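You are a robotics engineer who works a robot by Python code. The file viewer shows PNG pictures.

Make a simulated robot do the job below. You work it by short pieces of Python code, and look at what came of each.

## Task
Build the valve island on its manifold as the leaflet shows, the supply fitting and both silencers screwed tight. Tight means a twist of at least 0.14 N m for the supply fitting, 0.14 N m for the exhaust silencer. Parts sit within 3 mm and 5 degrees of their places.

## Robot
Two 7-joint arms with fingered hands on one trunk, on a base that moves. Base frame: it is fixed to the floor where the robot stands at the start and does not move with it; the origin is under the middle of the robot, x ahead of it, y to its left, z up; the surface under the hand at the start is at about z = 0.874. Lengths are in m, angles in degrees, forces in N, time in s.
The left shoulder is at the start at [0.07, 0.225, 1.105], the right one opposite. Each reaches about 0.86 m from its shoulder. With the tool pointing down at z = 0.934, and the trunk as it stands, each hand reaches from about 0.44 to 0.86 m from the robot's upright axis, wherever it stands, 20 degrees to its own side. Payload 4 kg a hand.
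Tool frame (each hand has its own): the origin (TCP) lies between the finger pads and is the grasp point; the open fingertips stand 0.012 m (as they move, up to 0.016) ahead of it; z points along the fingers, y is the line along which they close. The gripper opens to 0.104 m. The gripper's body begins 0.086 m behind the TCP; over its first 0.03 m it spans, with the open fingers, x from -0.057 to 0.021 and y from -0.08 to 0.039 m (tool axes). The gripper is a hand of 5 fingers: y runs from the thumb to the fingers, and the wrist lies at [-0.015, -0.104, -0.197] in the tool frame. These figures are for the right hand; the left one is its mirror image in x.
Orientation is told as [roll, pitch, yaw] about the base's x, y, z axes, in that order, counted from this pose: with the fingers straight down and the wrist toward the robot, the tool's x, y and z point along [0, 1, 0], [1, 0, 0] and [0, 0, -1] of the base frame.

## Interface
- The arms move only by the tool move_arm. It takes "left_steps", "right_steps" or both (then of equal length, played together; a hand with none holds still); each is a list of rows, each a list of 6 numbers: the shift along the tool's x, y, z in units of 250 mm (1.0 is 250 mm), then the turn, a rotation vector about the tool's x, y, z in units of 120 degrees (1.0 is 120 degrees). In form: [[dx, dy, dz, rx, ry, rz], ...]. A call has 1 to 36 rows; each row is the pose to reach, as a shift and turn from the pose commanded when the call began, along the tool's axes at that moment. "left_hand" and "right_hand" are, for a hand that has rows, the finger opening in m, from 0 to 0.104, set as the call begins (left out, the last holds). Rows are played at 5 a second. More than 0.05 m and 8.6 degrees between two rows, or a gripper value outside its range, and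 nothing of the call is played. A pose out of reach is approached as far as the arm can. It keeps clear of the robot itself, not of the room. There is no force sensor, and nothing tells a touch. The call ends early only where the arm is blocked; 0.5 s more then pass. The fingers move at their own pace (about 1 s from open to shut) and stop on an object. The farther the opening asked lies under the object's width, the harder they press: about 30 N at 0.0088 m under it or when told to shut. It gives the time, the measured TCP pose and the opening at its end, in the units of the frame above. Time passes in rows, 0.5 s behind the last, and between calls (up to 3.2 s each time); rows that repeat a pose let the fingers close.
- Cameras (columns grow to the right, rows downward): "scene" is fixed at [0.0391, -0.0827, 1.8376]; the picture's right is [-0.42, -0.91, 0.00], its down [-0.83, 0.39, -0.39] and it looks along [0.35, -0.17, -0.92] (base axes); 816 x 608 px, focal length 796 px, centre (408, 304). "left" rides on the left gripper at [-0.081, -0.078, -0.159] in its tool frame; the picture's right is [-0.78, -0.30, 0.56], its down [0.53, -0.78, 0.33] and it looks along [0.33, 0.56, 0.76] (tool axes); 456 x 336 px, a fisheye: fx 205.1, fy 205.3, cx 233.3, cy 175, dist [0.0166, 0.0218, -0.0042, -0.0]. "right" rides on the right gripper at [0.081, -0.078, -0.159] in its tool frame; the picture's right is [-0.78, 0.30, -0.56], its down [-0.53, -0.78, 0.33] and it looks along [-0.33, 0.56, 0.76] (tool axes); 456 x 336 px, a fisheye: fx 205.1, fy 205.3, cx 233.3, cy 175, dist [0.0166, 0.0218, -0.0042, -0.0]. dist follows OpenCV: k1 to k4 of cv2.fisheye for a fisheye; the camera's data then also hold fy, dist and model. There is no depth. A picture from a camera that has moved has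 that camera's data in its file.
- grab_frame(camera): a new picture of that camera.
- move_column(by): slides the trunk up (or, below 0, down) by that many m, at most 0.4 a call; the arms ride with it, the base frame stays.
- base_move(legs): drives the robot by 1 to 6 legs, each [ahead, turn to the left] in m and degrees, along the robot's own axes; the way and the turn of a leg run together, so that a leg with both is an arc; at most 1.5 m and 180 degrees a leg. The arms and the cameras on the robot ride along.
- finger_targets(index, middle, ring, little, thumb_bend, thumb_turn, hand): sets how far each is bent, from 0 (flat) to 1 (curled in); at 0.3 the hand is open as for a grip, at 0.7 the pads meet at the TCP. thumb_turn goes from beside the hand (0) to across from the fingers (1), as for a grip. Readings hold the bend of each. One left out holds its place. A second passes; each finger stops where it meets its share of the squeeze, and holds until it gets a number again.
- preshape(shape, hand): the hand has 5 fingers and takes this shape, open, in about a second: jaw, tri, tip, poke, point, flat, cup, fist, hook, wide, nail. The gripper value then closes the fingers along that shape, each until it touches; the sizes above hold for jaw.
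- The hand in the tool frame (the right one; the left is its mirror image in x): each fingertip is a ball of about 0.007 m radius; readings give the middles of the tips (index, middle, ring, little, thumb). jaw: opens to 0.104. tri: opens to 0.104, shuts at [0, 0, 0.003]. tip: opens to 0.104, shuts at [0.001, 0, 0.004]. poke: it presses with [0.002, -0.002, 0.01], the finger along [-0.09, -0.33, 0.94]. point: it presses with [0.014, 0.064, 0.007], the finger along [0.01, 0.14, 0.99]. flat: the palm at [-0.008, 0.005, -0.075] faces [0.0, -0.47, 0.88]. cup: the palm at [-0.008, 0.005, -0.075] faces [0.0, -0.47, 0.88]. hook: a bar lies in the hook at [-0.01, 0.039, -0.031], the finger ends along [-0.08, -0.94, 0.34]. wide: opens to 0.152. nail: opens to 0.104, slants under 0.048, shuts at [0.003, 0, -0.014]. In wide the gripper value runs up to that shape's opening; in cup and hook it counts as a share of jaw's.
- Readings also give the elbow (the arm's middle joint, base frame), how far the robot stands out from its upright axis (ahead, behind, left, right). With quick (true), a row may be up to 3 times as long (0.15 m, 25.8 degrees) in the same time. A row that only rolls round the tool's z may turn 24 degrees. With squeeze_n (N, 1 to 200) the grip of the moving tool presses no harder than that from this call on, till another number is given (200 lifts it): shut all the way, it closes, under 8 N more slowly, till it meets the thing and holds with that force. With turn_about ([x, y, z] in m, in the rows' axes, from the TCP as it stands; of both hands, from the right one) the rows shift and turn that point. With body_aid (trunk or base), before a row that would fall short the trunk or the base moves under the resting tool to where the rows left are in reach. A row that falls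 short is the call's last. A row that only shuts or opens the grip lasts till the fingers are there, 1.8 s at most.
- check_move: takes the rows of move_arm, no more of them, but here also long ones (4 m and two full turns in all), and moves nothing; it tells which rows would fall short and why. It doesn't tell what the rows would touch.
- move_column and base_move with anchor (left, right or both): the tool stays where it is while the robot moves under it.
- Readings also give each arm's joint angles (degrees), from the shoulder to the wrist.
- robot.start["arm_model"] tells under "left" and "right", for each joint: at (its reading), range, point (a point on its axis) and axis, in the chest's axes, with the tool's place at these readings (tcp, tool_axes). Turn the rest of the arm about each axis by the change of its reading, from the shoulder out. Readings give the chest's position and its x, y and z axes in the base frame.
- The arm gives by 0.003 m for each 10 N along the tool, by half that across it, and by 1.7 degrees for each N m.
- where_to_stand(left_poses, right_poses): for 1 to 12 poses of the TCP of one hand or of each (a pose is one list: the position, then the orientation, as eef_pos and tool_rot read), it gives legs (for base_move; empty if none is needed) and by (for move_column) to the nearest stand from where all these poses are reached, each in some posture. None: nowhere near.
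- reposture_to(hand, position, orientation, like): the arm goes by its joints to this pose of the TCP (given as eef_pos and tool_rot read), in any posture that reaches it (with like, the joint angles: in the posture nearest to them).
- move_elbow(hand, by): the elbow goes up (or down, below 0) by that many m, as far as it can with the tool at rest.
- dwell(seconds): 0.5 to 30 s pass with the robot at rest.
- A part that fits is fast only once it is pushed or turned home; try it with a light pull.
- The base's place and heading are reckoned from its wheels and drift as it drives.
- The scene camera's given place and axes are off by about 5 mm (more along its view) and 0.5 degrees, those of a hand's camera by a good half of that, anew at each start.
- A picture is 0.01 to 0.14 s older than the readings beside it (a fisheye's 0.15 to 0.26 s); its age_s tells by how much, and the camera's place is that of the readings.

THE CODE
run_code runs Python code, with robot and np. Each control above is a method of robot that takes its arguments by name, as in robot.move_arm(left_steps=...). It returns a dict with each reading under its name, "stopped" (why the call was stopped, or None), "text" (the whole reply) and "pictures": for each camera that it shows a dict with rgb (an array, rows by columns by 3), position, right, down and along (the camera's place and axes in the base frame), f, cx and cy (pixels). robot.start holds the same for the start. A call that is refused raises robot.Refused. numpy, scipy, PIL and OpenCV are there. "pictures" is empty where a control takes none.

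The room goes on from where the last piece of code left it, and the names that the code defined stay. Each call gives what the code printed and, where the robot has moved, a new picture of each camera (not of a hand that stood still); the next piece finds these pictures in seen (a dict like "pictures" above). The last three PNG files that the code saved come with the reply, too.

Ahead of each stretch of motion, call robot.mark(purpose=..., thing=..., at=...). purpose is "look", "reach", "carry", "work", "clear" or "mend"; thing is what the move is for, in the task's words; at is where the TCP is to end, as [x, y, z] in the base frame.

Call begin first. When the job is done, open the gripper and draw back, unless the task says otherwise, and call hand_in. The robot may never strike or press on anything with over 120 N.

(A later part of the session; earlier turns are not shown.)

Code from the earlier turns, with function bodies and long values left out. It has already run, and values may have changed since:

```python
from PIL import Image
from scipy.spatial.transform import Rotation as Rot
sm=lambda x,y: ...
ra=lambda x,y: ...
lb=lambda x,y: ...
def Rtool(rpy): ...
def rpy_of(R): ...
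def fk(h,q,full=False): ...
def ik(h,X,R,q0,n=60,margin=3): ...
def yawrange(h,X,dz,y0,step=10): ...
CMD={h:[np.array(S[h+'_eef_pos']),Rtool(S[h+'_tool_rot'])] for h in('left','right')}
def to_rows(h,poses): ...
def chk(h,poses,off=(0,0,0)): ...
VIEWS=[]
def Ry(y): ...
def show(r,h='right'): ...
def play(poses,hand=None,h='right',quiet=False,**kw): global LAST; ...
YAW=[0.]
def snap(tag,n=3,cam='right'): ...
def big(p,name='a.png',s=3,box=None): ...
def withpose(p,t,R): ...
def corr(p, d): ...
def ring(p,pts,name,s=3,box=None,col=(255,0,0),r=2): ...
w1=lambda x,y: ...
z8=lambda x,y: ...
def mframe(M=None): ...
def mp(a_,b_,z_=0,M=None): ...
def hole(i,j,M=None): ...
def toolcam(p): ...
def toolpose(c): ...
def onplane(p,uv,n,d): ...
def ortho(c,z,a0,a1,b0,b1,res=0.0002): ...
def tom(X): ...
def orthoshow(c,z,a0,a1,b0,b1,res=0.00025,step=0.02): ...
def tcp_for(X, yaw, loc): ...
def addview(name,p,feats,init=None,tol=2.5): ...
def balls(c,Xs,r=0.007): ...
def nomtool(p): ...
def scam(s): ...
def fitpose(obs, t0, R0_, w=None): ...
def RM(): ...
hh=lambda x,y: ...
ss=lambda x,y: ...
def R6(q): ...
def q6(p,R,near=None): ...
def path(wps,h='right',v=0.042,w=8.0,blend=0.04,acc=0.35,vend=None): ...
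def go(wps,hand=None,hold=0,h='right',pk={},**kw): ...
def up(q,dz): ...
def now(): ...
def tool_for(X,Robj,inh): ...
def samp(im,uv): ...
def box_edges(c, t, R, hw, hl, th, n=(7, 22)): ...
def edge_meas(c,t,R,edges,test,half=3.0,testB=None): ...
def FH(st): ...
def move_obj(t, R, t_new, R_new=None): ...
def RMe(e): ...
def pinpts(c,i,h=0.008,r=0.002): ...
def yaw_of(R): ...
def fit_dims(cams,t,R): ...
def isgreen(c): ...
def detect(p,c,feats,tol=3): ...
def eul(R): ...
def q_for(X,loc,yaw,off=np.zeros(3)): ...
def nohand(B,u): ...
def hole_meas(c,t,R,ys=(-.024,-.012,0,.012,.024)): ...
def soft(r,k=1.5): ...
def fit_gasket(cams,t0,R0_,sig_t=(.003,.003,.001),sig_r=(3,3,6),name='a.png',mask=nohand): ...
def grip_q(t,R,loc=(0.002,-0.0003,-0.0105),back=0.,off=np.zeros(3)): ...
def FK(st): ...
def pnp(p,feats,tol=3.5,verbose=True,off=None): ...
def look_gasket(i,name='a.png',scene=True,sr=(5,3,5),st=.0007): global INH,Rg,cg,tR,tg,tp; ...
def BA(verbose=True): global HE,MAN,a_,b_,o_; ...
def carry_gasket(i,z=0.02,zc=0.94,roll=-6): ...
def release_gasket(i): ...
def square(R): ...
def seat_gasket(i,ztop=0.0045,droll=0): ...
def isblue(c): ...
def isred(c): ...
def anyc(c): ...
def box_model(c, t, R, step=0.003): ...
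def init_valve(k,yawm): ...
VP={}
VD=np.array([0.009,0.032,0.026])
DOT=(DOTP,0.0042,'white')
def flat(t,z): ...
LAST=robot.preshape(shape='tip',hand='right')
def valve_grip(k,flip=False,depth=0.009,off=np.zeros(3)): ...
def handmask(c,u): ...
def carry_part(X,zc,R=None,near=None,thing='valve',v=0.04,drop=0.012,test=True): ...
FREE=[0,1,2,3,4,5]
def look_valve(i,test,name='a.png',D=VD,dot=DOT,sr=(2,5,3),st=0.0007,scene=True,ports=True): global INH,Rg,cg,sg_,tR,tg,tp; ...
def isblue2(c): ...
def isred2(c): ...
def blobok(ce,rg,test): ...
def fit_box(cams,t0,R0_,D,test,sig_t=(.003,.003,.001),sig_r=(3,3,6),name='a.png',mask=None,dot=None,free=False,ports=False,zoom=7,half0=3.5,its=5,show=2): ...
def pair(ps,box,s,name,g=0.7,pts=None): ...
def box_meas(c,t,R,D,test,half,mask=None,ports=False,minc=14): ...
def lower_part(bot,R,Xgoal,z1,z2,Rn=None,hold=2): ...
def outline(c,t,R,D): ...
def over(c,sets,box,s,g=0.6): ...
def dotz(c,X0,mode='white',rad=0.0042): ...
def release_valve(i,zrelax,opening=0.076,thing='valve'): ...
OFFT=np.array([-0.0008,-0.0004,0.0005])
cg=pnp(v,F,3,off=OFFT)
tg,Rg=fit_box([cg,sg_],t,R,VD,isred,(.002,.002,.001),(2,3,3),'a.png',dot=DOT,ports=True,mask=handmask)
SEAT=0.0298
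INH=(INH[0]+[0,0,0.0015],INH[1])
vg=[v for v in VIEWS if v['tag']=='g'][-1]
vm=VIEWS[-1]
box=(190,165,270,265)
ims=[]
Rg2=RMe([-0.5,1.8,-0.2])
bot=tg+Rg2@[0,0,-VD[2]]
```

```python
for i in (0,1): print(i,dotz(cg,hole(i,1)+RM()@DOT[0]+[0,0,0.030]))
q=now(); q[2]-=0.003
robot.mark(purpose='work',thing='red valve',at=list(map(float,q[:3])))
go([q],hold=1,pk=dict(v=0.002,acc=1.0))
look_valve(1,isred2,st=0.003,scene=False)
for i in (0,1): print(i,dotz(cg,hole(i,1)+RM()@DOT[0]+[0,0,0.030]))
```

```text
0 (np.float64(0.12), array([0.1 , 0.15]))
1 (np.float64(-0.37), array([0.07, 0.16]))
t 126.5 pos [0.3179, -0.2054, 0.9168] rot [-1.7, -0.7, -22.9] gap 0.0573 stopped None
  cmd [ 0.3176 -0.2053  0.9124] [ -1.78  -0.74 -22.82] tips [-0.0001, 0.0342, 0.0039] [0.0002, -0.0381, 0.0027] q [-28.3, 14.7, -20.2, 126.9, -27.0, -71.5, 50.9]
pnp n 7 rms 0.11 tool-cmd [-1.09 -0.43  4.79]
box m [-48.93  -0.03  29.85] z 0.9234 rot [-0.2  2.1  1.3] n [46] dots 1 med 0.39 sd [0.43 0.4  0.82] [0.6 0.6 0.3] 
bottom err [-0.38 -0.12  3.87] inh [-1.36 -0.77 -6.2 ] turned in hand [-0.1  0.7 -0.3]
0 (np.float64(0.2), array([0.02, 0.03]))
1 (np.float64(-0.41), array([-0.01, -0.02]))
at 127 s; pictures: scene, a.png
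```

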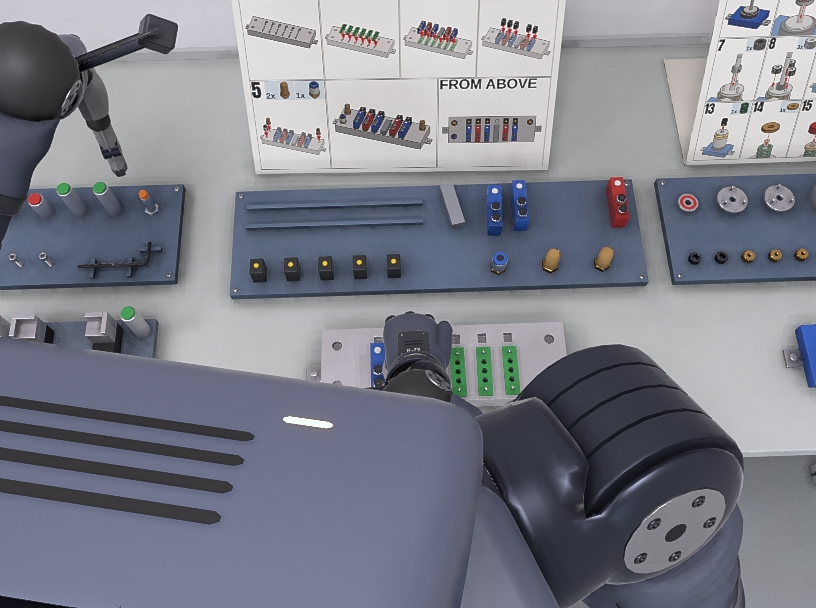

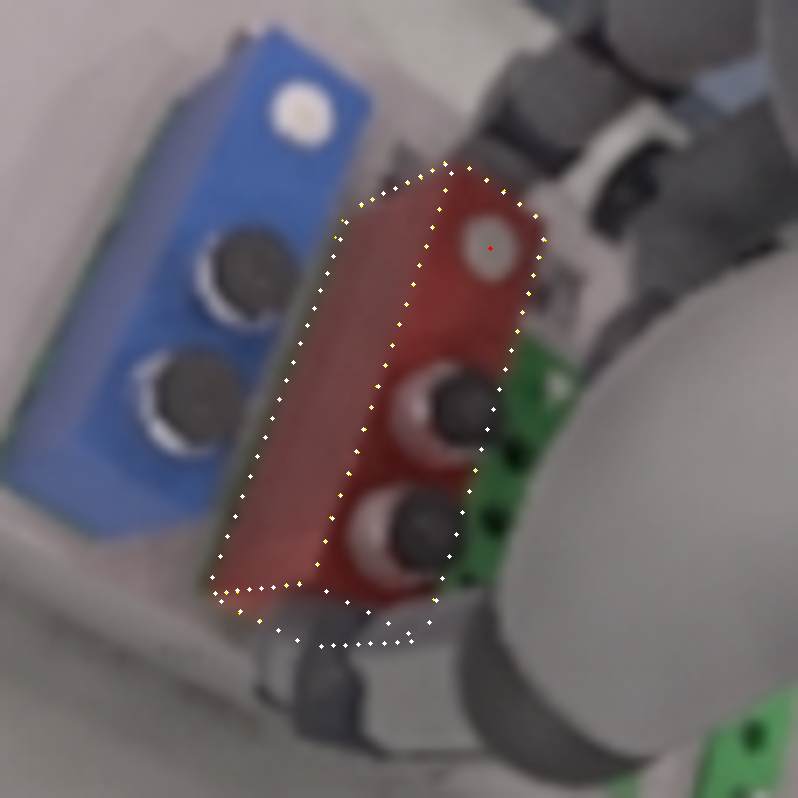

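```python
SEAT=0.030
release_valve(1,0.9165,thing='red valve')
qg=valve_grip('blueC',depth=0.0105,off=OFFT); print(qg)
q=now(); q0=up(q,0.047); q1=qg.copy(); q1[2]=0.955
Q=path([q0,q1,qg],v=0.045,acc=0.3,vend=0.22,blend=0.025); print(len(Q)); print(np.c_[tom(Q[:,:3])*1000,Q[:,3:]].round(1))
print(robot.check_move(right_steps=to_rows('right',[(x[:3],R6(x)) for x in Q]))['text'][:300])
```

```text
t 127.6 pos [0.3182, -0.2054, 0.9167] rot [-1.9, -0.6, -22.9] gap 0.0772 stopped None
  cmd [ 0.3176 -0.2053  0.9165] [ -1.78  -0.74 -22.82] tips [-0.0003, 0.045, 0.0038] [0.0007, -0.0461, 0.0031] q [-28.4, 14.7, -20.2, 127.0, -27.1, -71.6, 50.8]
[  0.4699  -0.451    0.8964 -23.5614   0.       0.    ]
12
[[-50.9   1.6  35.5 -22.8  -1.9   0. ]
 [-49.1   4.2  60.  -22.8  -1.9   0. ]
 [-29.4  32.6  68.8 -22.9  -1.7   0. ]
 [ -5.6  66.9  67.6 -23.   -1.4   0. ]
 [ 18.2 101.2  66.4 -23.1  -1.1   0. ]
 [ 42.  135.6  65.1 -23.2  -0.8   0. ]
 [ 65.9 169.9  63.9 -23.3  -0.6   0. ]
 [ 89.7 204.2  62.7 -23.5  -0.3   0. ]
 [109.9 233.3  56.1 -23.5  -0.    0. ]
 [113.9 239.1  30.4 -23.6   0.    0. ]
 [113.9 239.1  12.  -23.6   0.    0. ]
 [113.9 239.1   2.8 -23.6   0.    0. ]]
every row is in reach
right fingertips at the last pose, as now bent (base frame): [[0.511, -0.469, 0.893], [0.463, -0.458, 0.949], [0.455, -0.472, 0.958], [0.448, -0.481, 0.964], [0.428, -0.433, 0.894]]
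at 128 s; pictures: scene, right
```

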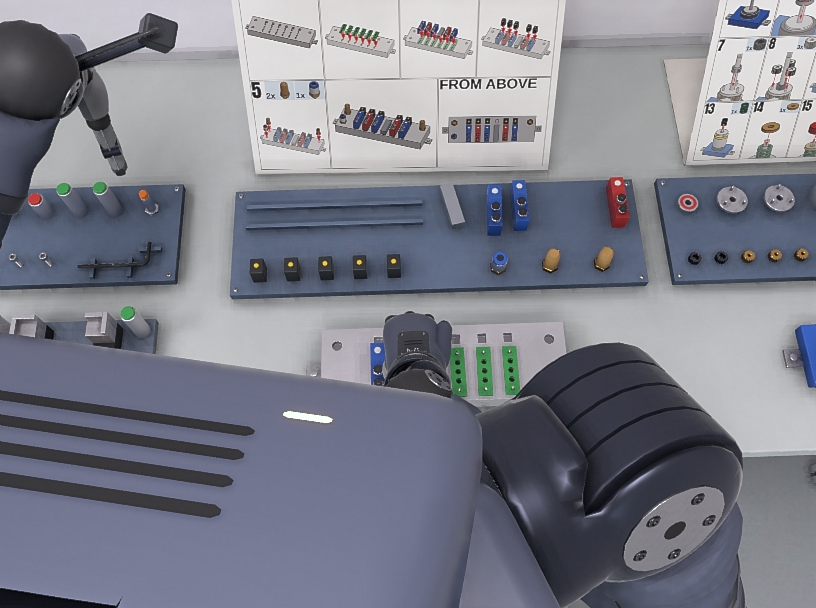

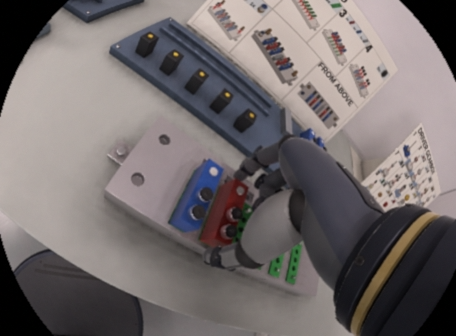

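```python
def reach_part(qg,zc,thing,hand=None,v=0.042,vend=0.16,hold=2,rise=None,blend=0.02,w=8.3):
    q=now(); q0=q.copy(); q0[2]=zc if rise is None else rise; q1=qg.copy(); q1[2]=zc
    Q=path([q0,q1,qg],v=v,w=w,acc=0.3,vend=vend,blend=blend); Q=np.vstack([Q]+[Q[-1]]*hold)
    tx=robot.check_move(right_steps=to_rows('right',[(x[:3],R6(x)) for x in Q[:36]]))['text']; assert tx.startswith('every row'),tx
    robot.mark(purpose='reach',thing=thing,at=list(map(float,qg[:3])))
    for i in range(0,len(Q),36): play([(x[:3],R6(x)) for x in Q[i:i+36]],hand=hand if i==0 else None)
    YAW[0]=qg[3]
def tips_rel(t,R,tp,tR):
    T=np.array(LAST['right_fingertips'])[[0,4]]; return ((tp+T@tR.T-t)@R*1000).round(1)
reach_part(qg,0.96,'blue valve')
v=snap('pre'); F={f'c{k}':('yellow',0.0042,0.25) for k in range(5)}; F.update({'blueB':('white',0.0042,0.25),'blueC':('white',0.0042,0.25)})
cg=pnp(v,F,3,off=OFFT); tp,tR=toolpose(cg); sg_=scam(snap('s',cam='scene'))
t,R=VP['blueC']
tg,Rg=fit_box([cg],t,R,VD,isblue,(.001,.001,.0005),(1,1,2),'a.png',dot=DOT,ports=True,mask=handmask)
print(tips_rel(tg,Rg,tp,tR),tips_rel(t,R,tp,tR)); big(v,'b.png',3)
```

```text
t 130.7 pos [0.4706, -0.4512, 0.8955] rot [-0.1, 0.0, -23.3] gap 0.0776 stopped None
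  cmd [ 0.4699 -0.451   0.8964] [  0.     0.   -23.56] tips [-0.0003, 0.045, 0.0038] [0.0007, -0.0461, 0.0031] q [-6.4, 34.1, 2.7, 93.6, 17.2, -54.5, 28.9]
pnp n 2 rms 0.23 tool-cmd [-0.36 -0.02  0.53]
box m [114.67 238.61  10.46] z 0.904 rot [-1.6 -0.1 -0.6] n [43] dots 1 med 0.32 sd [0.21 0.21 0.41] [0.4 0.5 0.3] 
[[ -0.9  45.4  -9.7]
 [ -0.8 -45.7 -11.4]] [[ -0.3  46.  -11.3]
 [ -1.  -45.1 -10.5]]
at 131 s; pictures: scene, right, a.png, b.png
```

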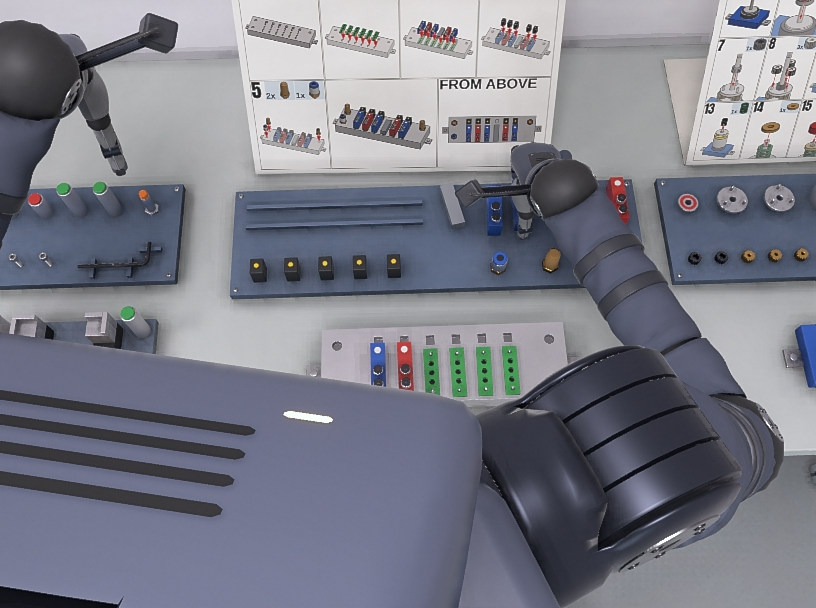

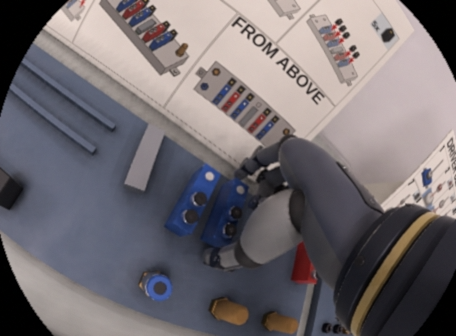

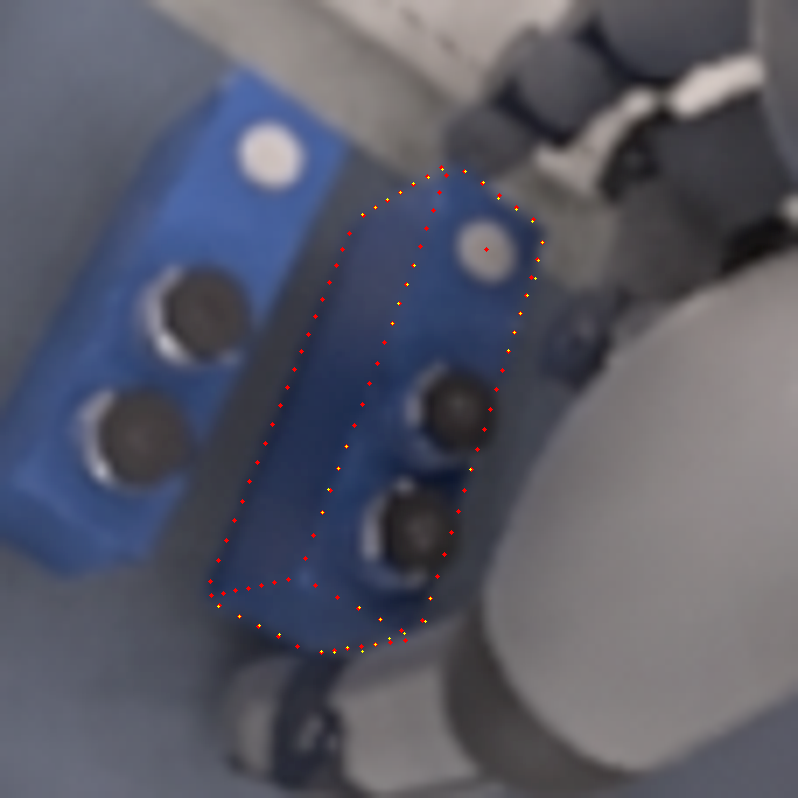

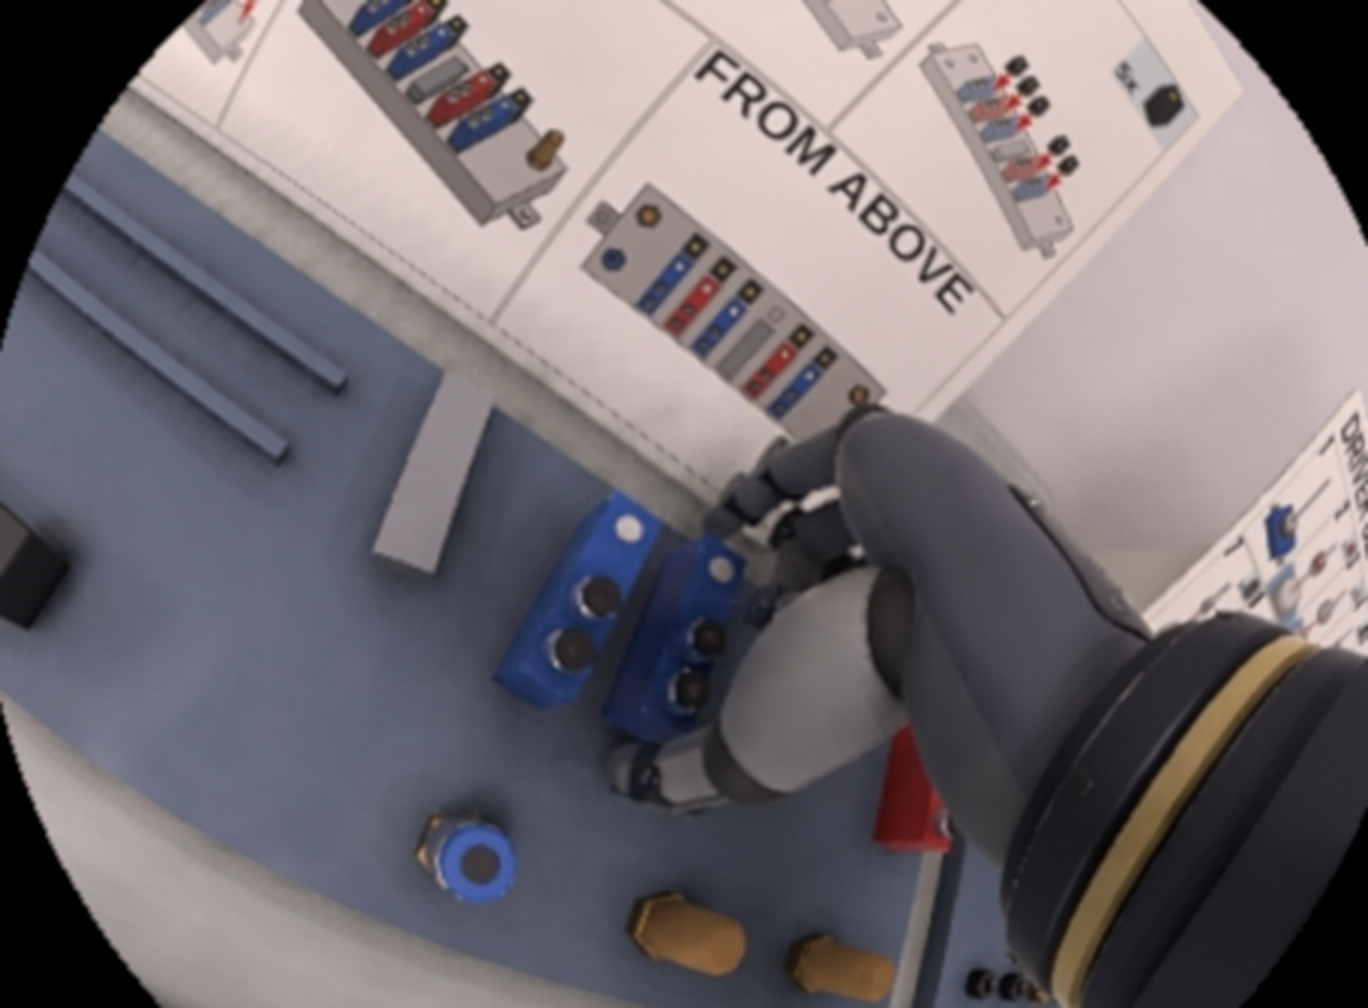

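```python
def close_valve(k,test,F=None):
    global INH,cg,tp,tR,tg,Rg
    r=play([tuple(CMD['right'])],hand=0.0,squeeze_n=14)
    v=snap('g'); cg=pnp(v,F or {},3,off=OFFT); tp,tR=toolpose(cg); t,R=VP[k]
    tg,Rg=fit_box([cg],t,R,VD,test,(.0015,.002,.0005),(0.7,1,1.5),'g.png',dot=DOT,ports=True,mask=handmask)
    INH=(tR.T@(tg-tp),tR.T@Rg); print('inh',(INH[0]*1000).round(2),np.degrees(Rot.from_matrix(INH[1]@np.diag([-1,1,-1.]).T).as_rotvec()).round(1))
    return r
r=close_valve('blueC',isblue,{'blueB':('white',0.0042,0.25)})
if 0.056<r['right_finger_gap']<0.062:
    carry_part(hole(5,1)+[0,0,SEAT+0.013],0.955,near=-23,thing='blue valve')
    look_valve(5,isblue2,st=0.002,scene=True)
    big(VIEWS[-1],'b.png',3)
```

```text
t 132.4 pos [0.4707, -0.4514, 0.8956] rot [-0.1, 0.0, -23.3] gap 0.0591 stopped None
  cmd [ 0.4699 -0.451   0.8964] [  0.     0.   -23.56] tips [-0.0001, 0.0371, 0.0049] [-0.0003, -0.0363, 0.0022] q [-6.4, 34.1, 2.7, 93.6, 17.2, -54.5, 28.9]
pnp n 1 rms 0.04 tool-cmd [-0.24 -0.23  0.5 ]
box m [114.41 239.07  10.71] z 0.9043 rot [-0.2  0.7 -0.6] n [37] dots 1 med 0.24 sd [0.22 0.33 0.43] [0.6 0.4 0.3] 
inh [-0.22  0.12 -7.39] [0.1 0.8 0.6]
13 rows [  0.264   -0.3262   0.9288 -22.796   -0.808    0.1924]
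t 135.2 pos [0.2642, -0.3259, 0.929] rot [-0.6, -0.3, -23.0] gap 0.0592 stopped None
  cmd [ 0.264  -0.3262  0.9288] [ -0.82  -0.14 -22.8 ] tips [-0.0012, 0.0371, 0.0043] [-0.0006, -0.0356, 0.003] q [-47.1, 20.4, 6.0, 132.9, -5.6, -55.3, 40.7]
pnp n 13 rms 0.12 tool-cmd [-0.21 -0.66  0.5 ]
box m [83.28  1.82 42.12] z 0.9357 rot [-1.   0.6  0.7] n [65, 6] dots 1 med 0.35 sd [0.33 0.32 0.68] [0.6 0.3 0.2] 
bottom err [ 0.5   1.35 16.12] inh [-1.42  1.26 -6.39] turned in hand [ 1.2  0.4 -0.6]
at 135 s; pictures: scene, right, g.png, a.png, b.png
```

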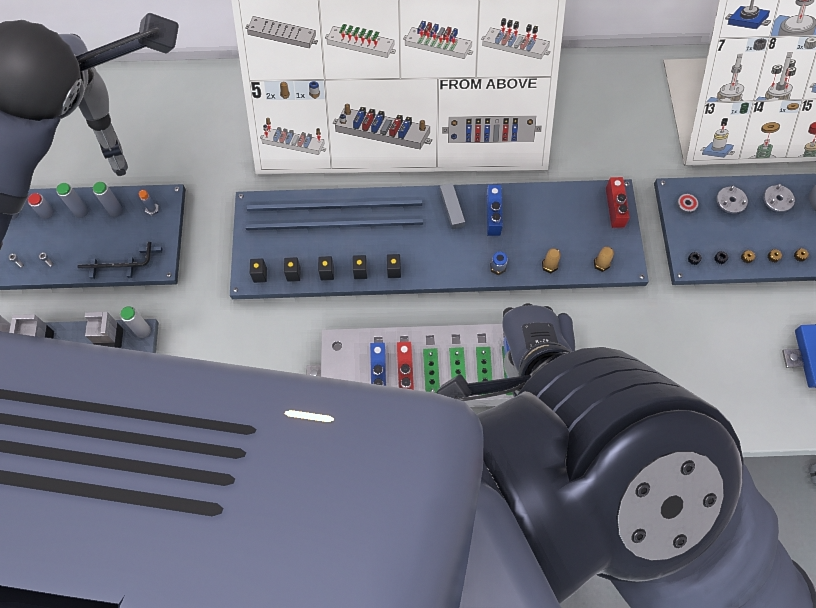

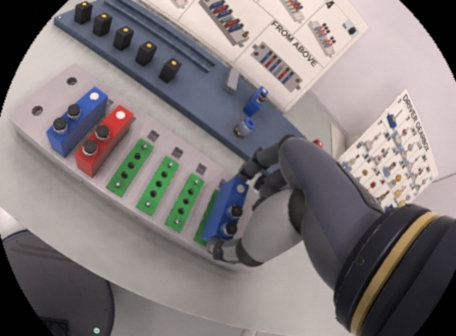

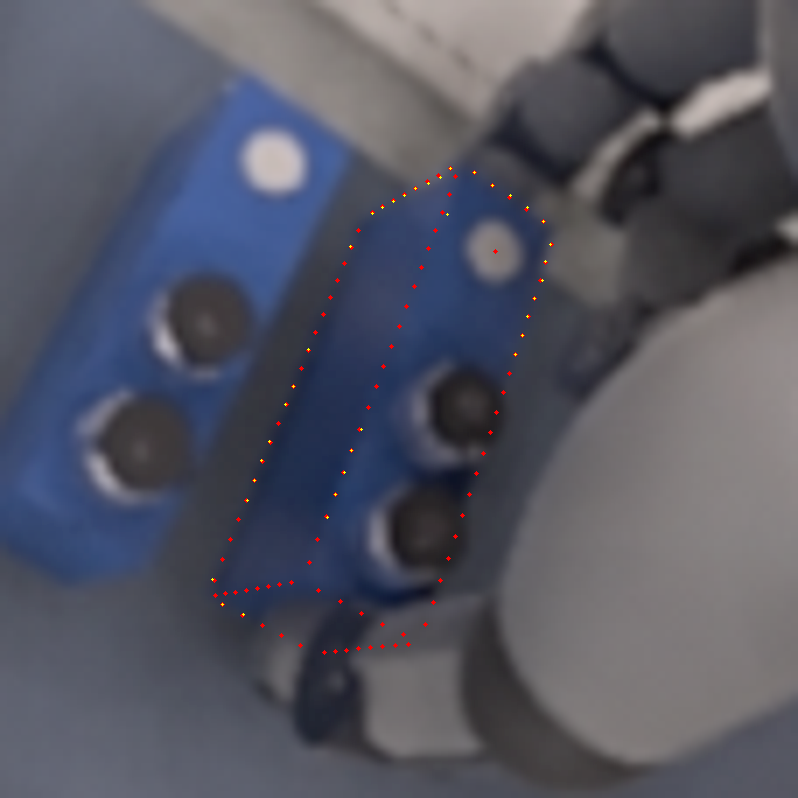

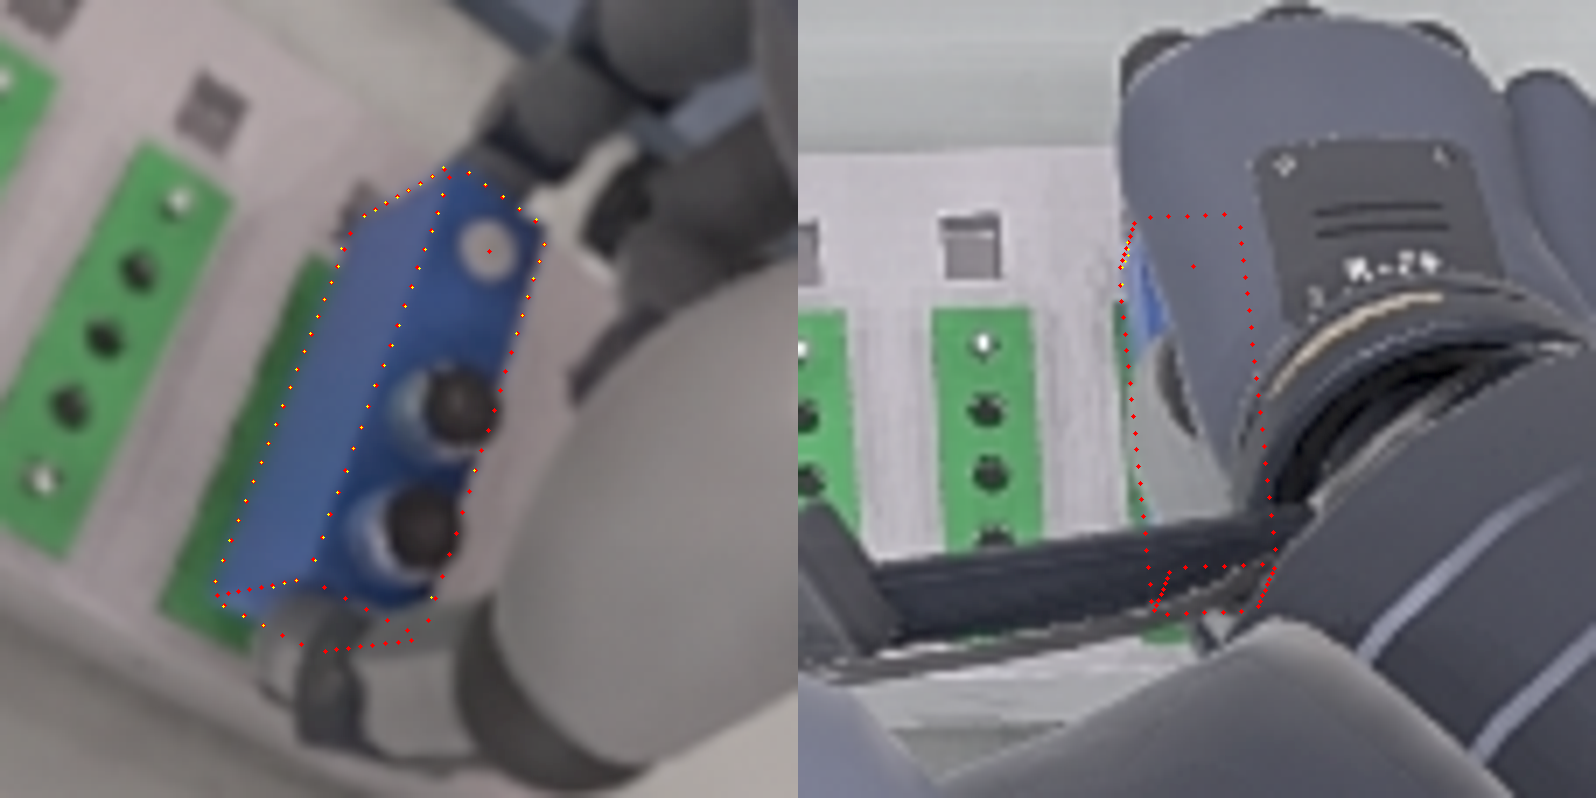

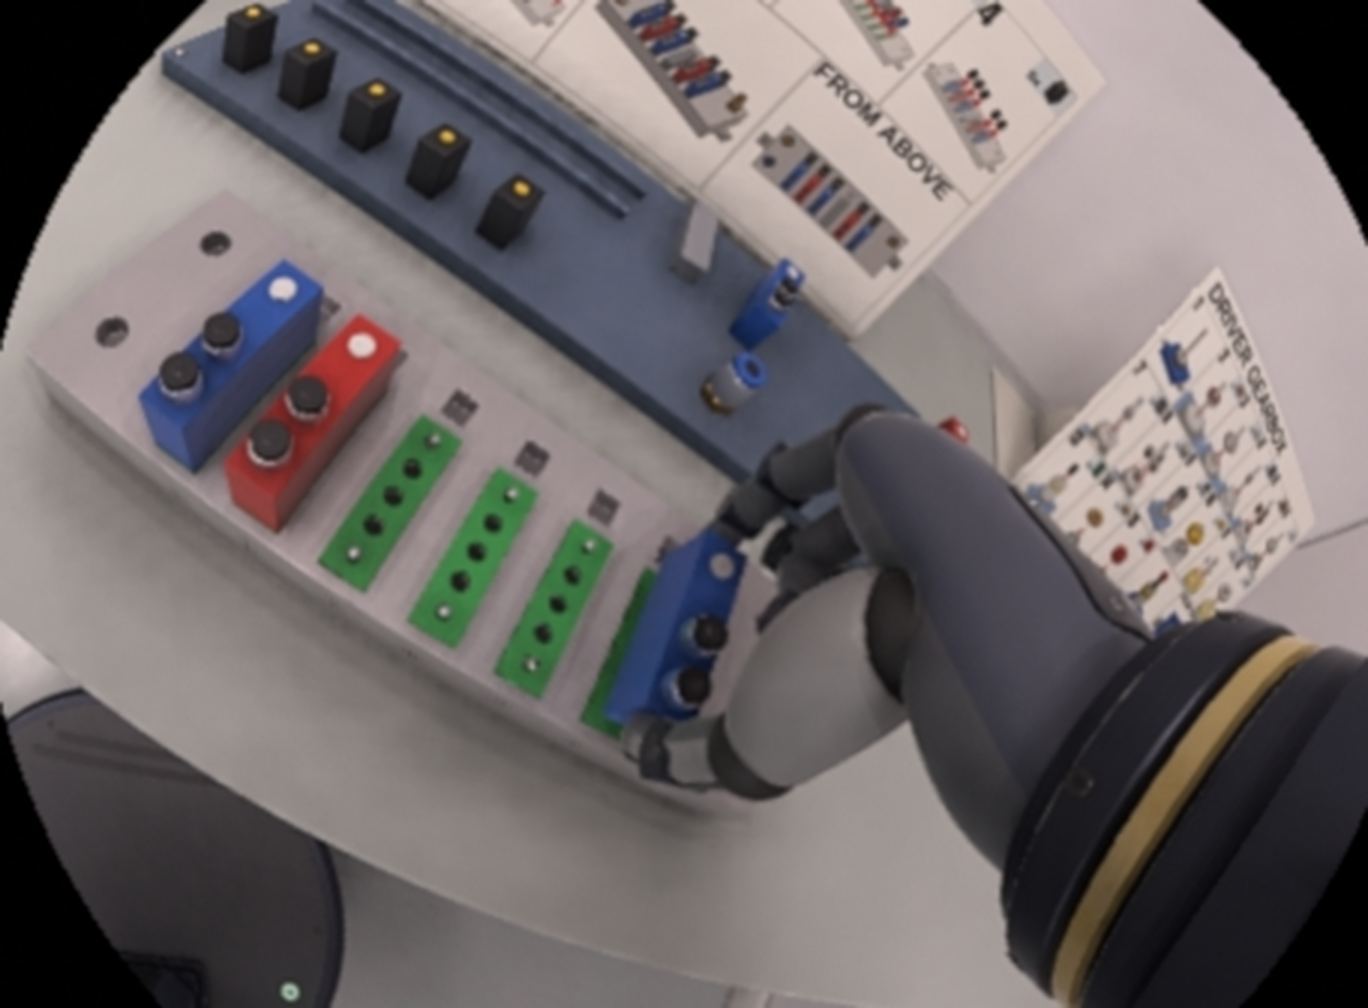

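```python
def seat_valve(i,test,bot,R,thing,z2=0.001,D=VD,dot=DOT,ports=True):
    robot.mark(purpose='carry',thing=thing,at=list(map(float,now()[:3]-[0,0,tom(bot)[2]-0.003])))
    r=lower_part(bot,R,hole(i,1),0.0115,z2,Rn=RM())
    look_valve(i,test,st=0.002,scene=False,D=D,dot=dot,ports=ports)
    if dot is not None:
        for j in range(6):
            if j not in FREE or j==i:
                try: print(j,dotz(cg,hole(j,1)+RM()@DOT[0]+[0,0,0.030]))
                except Exception as e: pass
    big(VIEWS[-1],'b.png',3)
Rg2=RMe([-0.6,0.5,0.5]); bot=tg+Rg2@[0,0,-VD[2]]+RM()@[-0.0002,-0.0003,0.0003]; print(tom(bot)*1000)
seat_valve(5,isblue2,bot,Rg2,'blue valve')
```

```text
[82.8553  1.2465 16.421 ]
t 137.1 pos [0.2623, -0.3243, 0.9173] rot [-0.9, -0.9, -23.5] gap 0.0587 stopped None
  cmd [ 0.2629 -0.3251  0.9133] [ -1.32  -0.73 -23.29] tips [-0.0012, 0.0371, 0.0043] [-0.0006, -0.0356, 0.003] q [-46.5, 18.7, 5.1, 130.6, -8.0, -53.3, 40.9]
pnp n 13 rms 0.11 tool-cmd [-0.25  0.04  3.93]
box m [82.17 -0.87 31.68] z 0.9252 rot [-0.5  4.3  0.4] n [66] dots 1 med 0.29 sd [0.37 0.34 0.74] [0.5 0.3 0.3] 
bottom err [-2.26 -1.11  5.75] inh [-1.51  0.4  -7.95] turned in hand [-0.1  4.  -0.1]
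0 (np.float64(0.71), array([0.12, 0.01]))
1 (np.float64(0.73), array([0.34, 0.09]))
5 (np.float64(0.03), array([0.09, 0.18]))
at 137 s; pictures: scene, right, a.png, b.png
```

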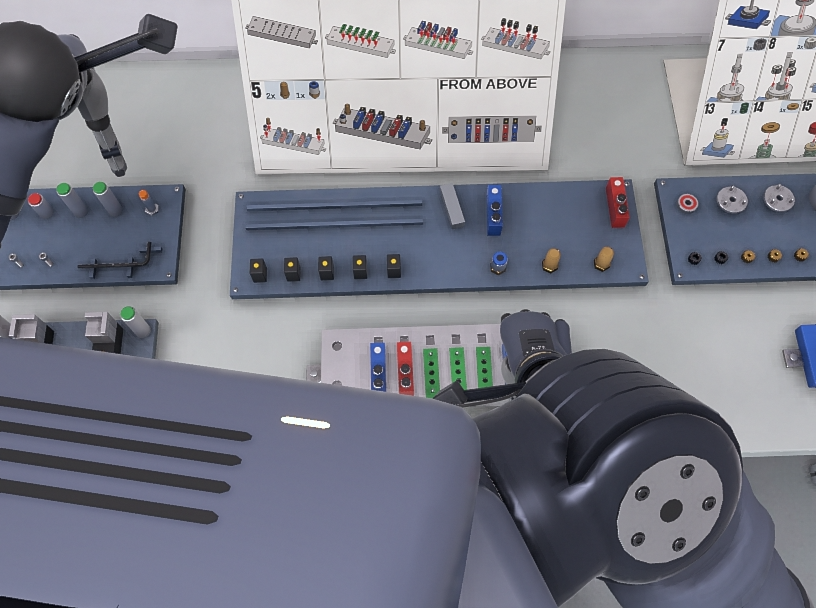

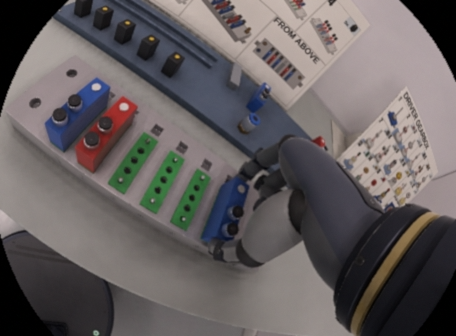

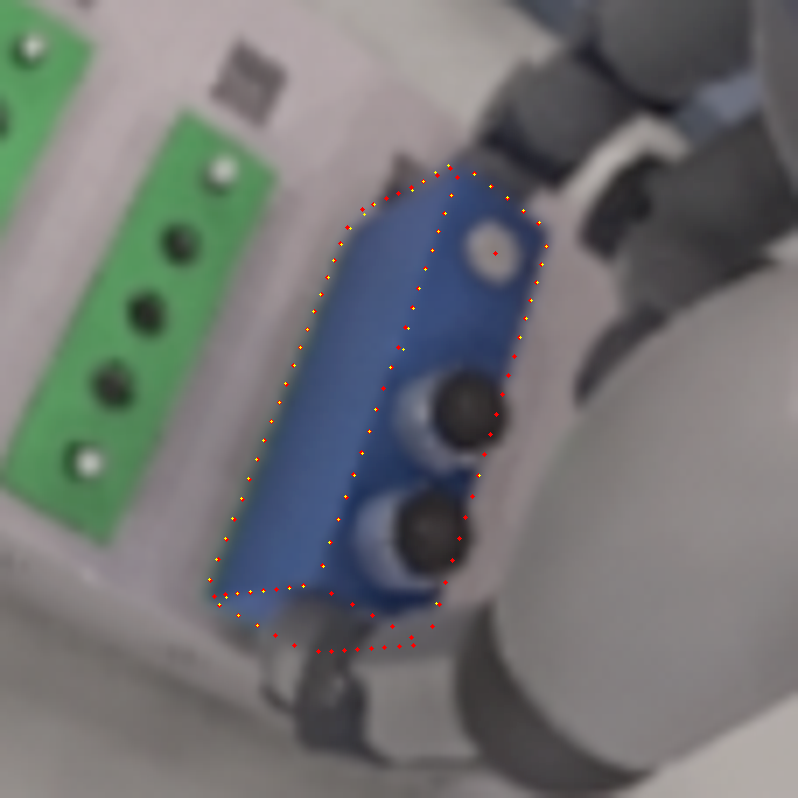

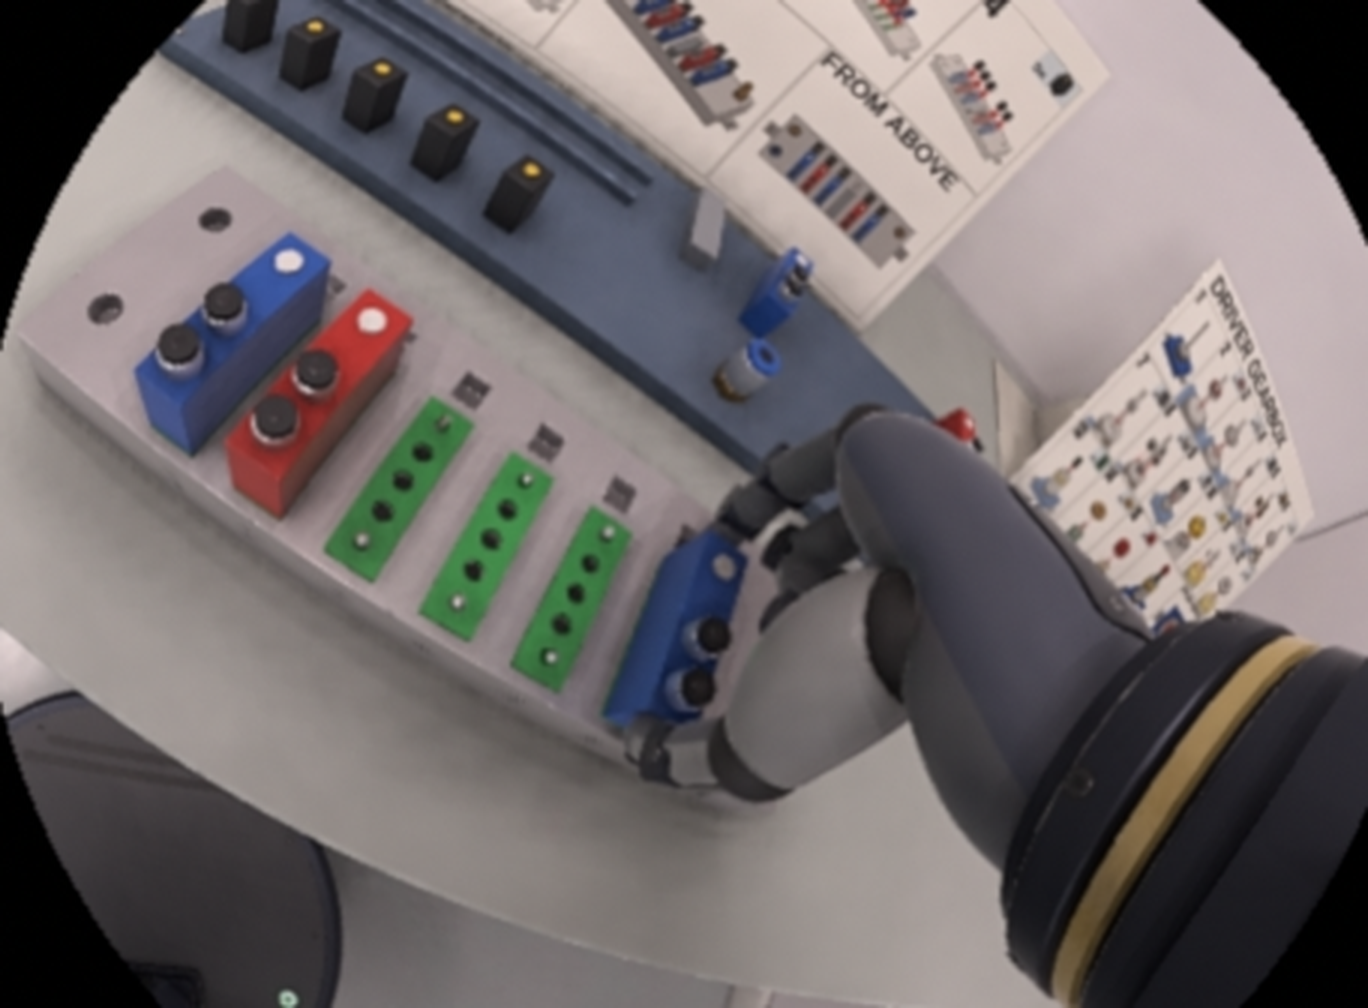

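```python
release_valve(5,0.917,thing='blue valve')
qg=valve_grip('redB',depth=0.0105,off=OFFT+RM()@[-0.0005,-0.0003,0]); print(qg)
reach_part(qg,0.96,'red valve',rise=0.965)
v=snap('pre'); F={'blueB':('white',0.0042,0.25)}
cg=pnp(v,F,3,off=OFFT); tp,tR=toolpose(cg); sg_=scam(snap('s',cam='scene'))
t,R=VP['redB']
tg,Rg=fit_box([cg],t,R,VD,isred,(.001,.001,.0005),(1,1,2),'a.png',dot=DOT,ports=True,mask=handmask)
print(tips_rel(tg,Rg,tp,tR),tips_rel(t,R,tp,tR)); big(v,'b.png',3)
```

```text
t 138.2 pos [0.262, -0.3242, 0.9172] rot [-1.1, -0.8, -23.4] gap 0.0751 stopped None
  cmd [ 0.2629 -0.3251  0.917 ] [ -1.32  -0.73 -23.29] tips [-0.0006, 0.0442, 0.0038] [-0.0013, -0.0455, 0.0032] q [-46.6, 18.5, 5.0, 130.8, -8.3, -53.4, 40.9]
[  0.4165  -0.5749   0.896  -24.0654   0.       0.    ]
t 141.5 pos [0.418, -0.5749, 0.8966] rot [0.2, 0.1, -24.2] gap 0.0747 stopped None
  cmd [ 0.4165 -0.5749  0.896 ] [  0.     0.   -24.07] tips [-0.0006, 0.0442, 0.0038] [0.0003, -0.0465, 0.0035] q [-17.0, 49.3, 8.2, 83.6, 39.1, -39.8, 20.8]
pnp n 1 rms 0.17 tool-cmd [-0.46  0.61  0.88]
box m [248.87 237.66  10.24] z 0.9038 rot [-0.2  0.6 -0.2] n [61] dots 1 med 0.28 sd [0.21 0.19 0.4 ] [0.4 0.4 0.2] 
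[[  0.7  45.2 -10.7]
 [ -0.9 -45.5 -10.5]] [[  0.1  45.2 -11. ]
 [ -0.8 -45.5 -10.5]]
at 142 s; pictures: scene, right, a.png, b.png
```

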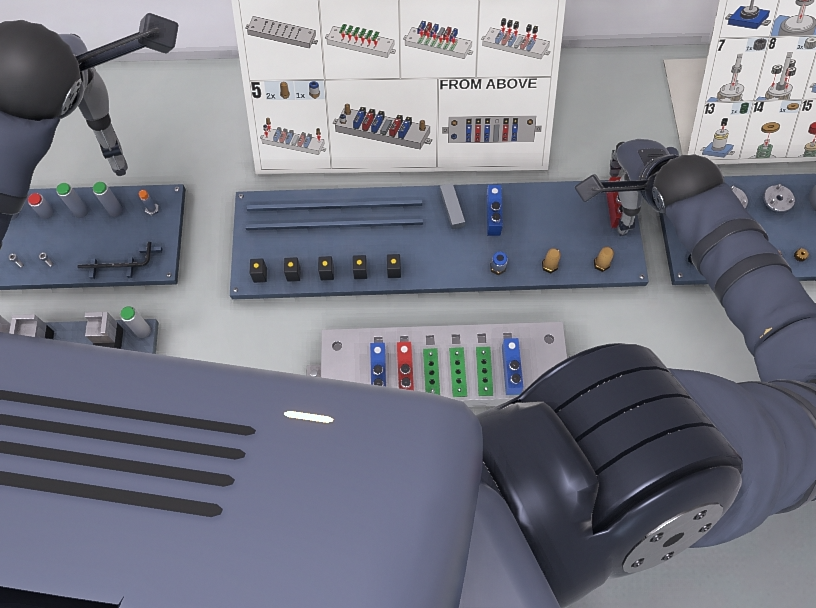

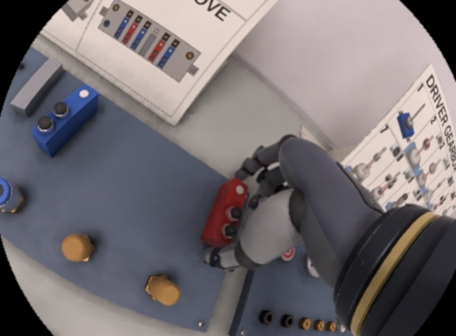

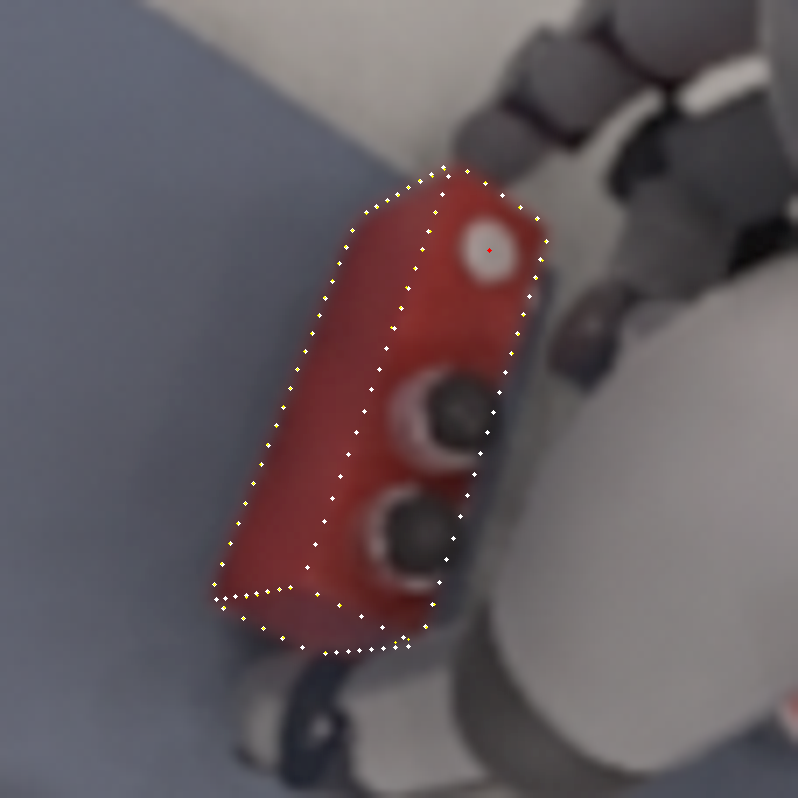

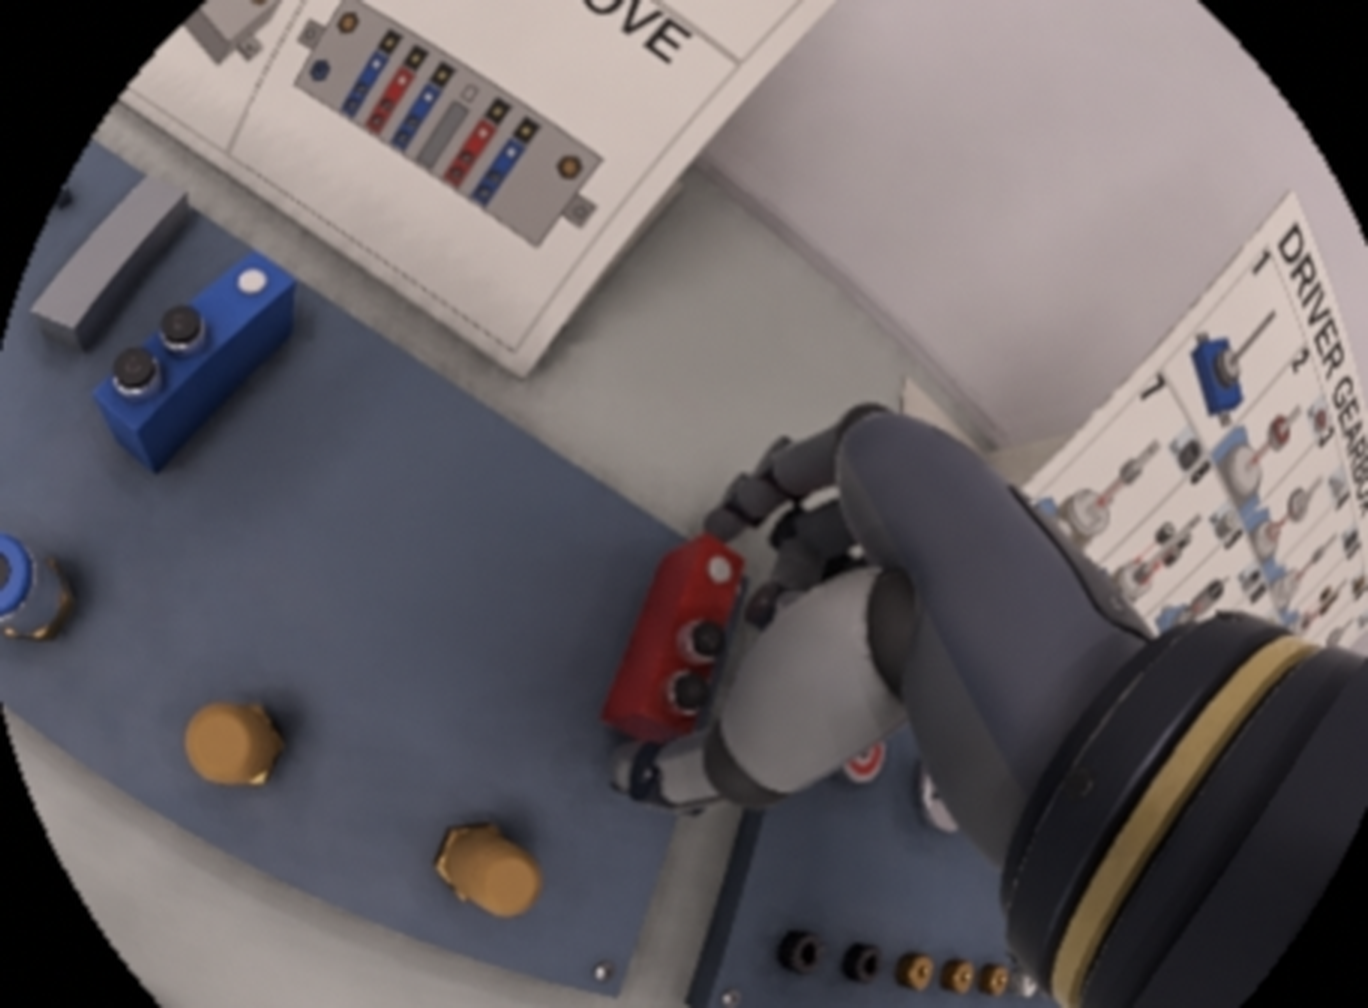

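```python
r=close_valve('redB',isred,{'blueB':('white',0.0042,0.25)})
if 0.056<r['right_finger_gap']<0.062:
    INH=(INH[0]+[-0.0005,0.0003,0.0005],INH[1])
    carry_part(hole(4,1)+[0,0,SEAT+0.013],0.968,near=-23,thing='red valve')
    look_valve(4,isred2,st=0.002,scene=False)
    big(VIEWS[-1],'b.png',3)
```

```text
t 143.0 pos [0.418, -0.5748, 0.8968] rot [0.2, 0.1, -24.2] gap 0.0581 stopped None
  cmd [ 0.4165 -0.5749  0.896 ] [  0.     0.   -24.07] tips [-0.0003, 0.037, 0.0038] [0.0003, -0.0359, 0.0027] q [-17.0, 49.3, 8.2, 83.7, 39.1, -39.9, 20.9]
pnp n 1 rms 0.16 tool-cmd [-0.31  0.54  0.97]
box m [248.19 238.71  10.42] z 0.904 rot [-0.1 -0.  -0.1] n [48] dots 1 med 0.29 sd [0.23 0.29 0.43] [0.5 0.4 0.2] 
inh [ 0.38 -0.12 -7.  ] [-0.1 -0.4 -0.6]
15 rows [  0.277   -0.2958   0.9297 -24.059    0.3849  -0.0811]
t 146.2 pos [0.2769, -0.2953, 0.9299] rot [0.2, 0.0, -24.2] gap 0.0586 stopped None
  cmd [ 0.277  -0.2958  0.9297] [  0.38   0.08 -24.06] tips [0.0011, 0.0371, 0.0039] [0.0003, -0.0359, 0.0027] q [-42.8, 19.8, -0.7, 133.2, -11.2, -60.4, 45.2]
pnp n 11 rms 0.1 tool-cmd [-0.6  -0.43  0.64]
box m [48.81  0.62 43.17] z 0.9367 rot [-0.2  2.2  0.4] n [65] dots 1 med 0.41 sd [0.36 0.43 0.78] [0.8 0.3 0.4] 
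bottom err [-1.68  0.53 17.19] inh [ 0.05  0.57 -6.44] turned in hand [ 0.2  2.4 -0.4]
at 146 s; pictures: scene, right, g.png, a.png, b.png
```

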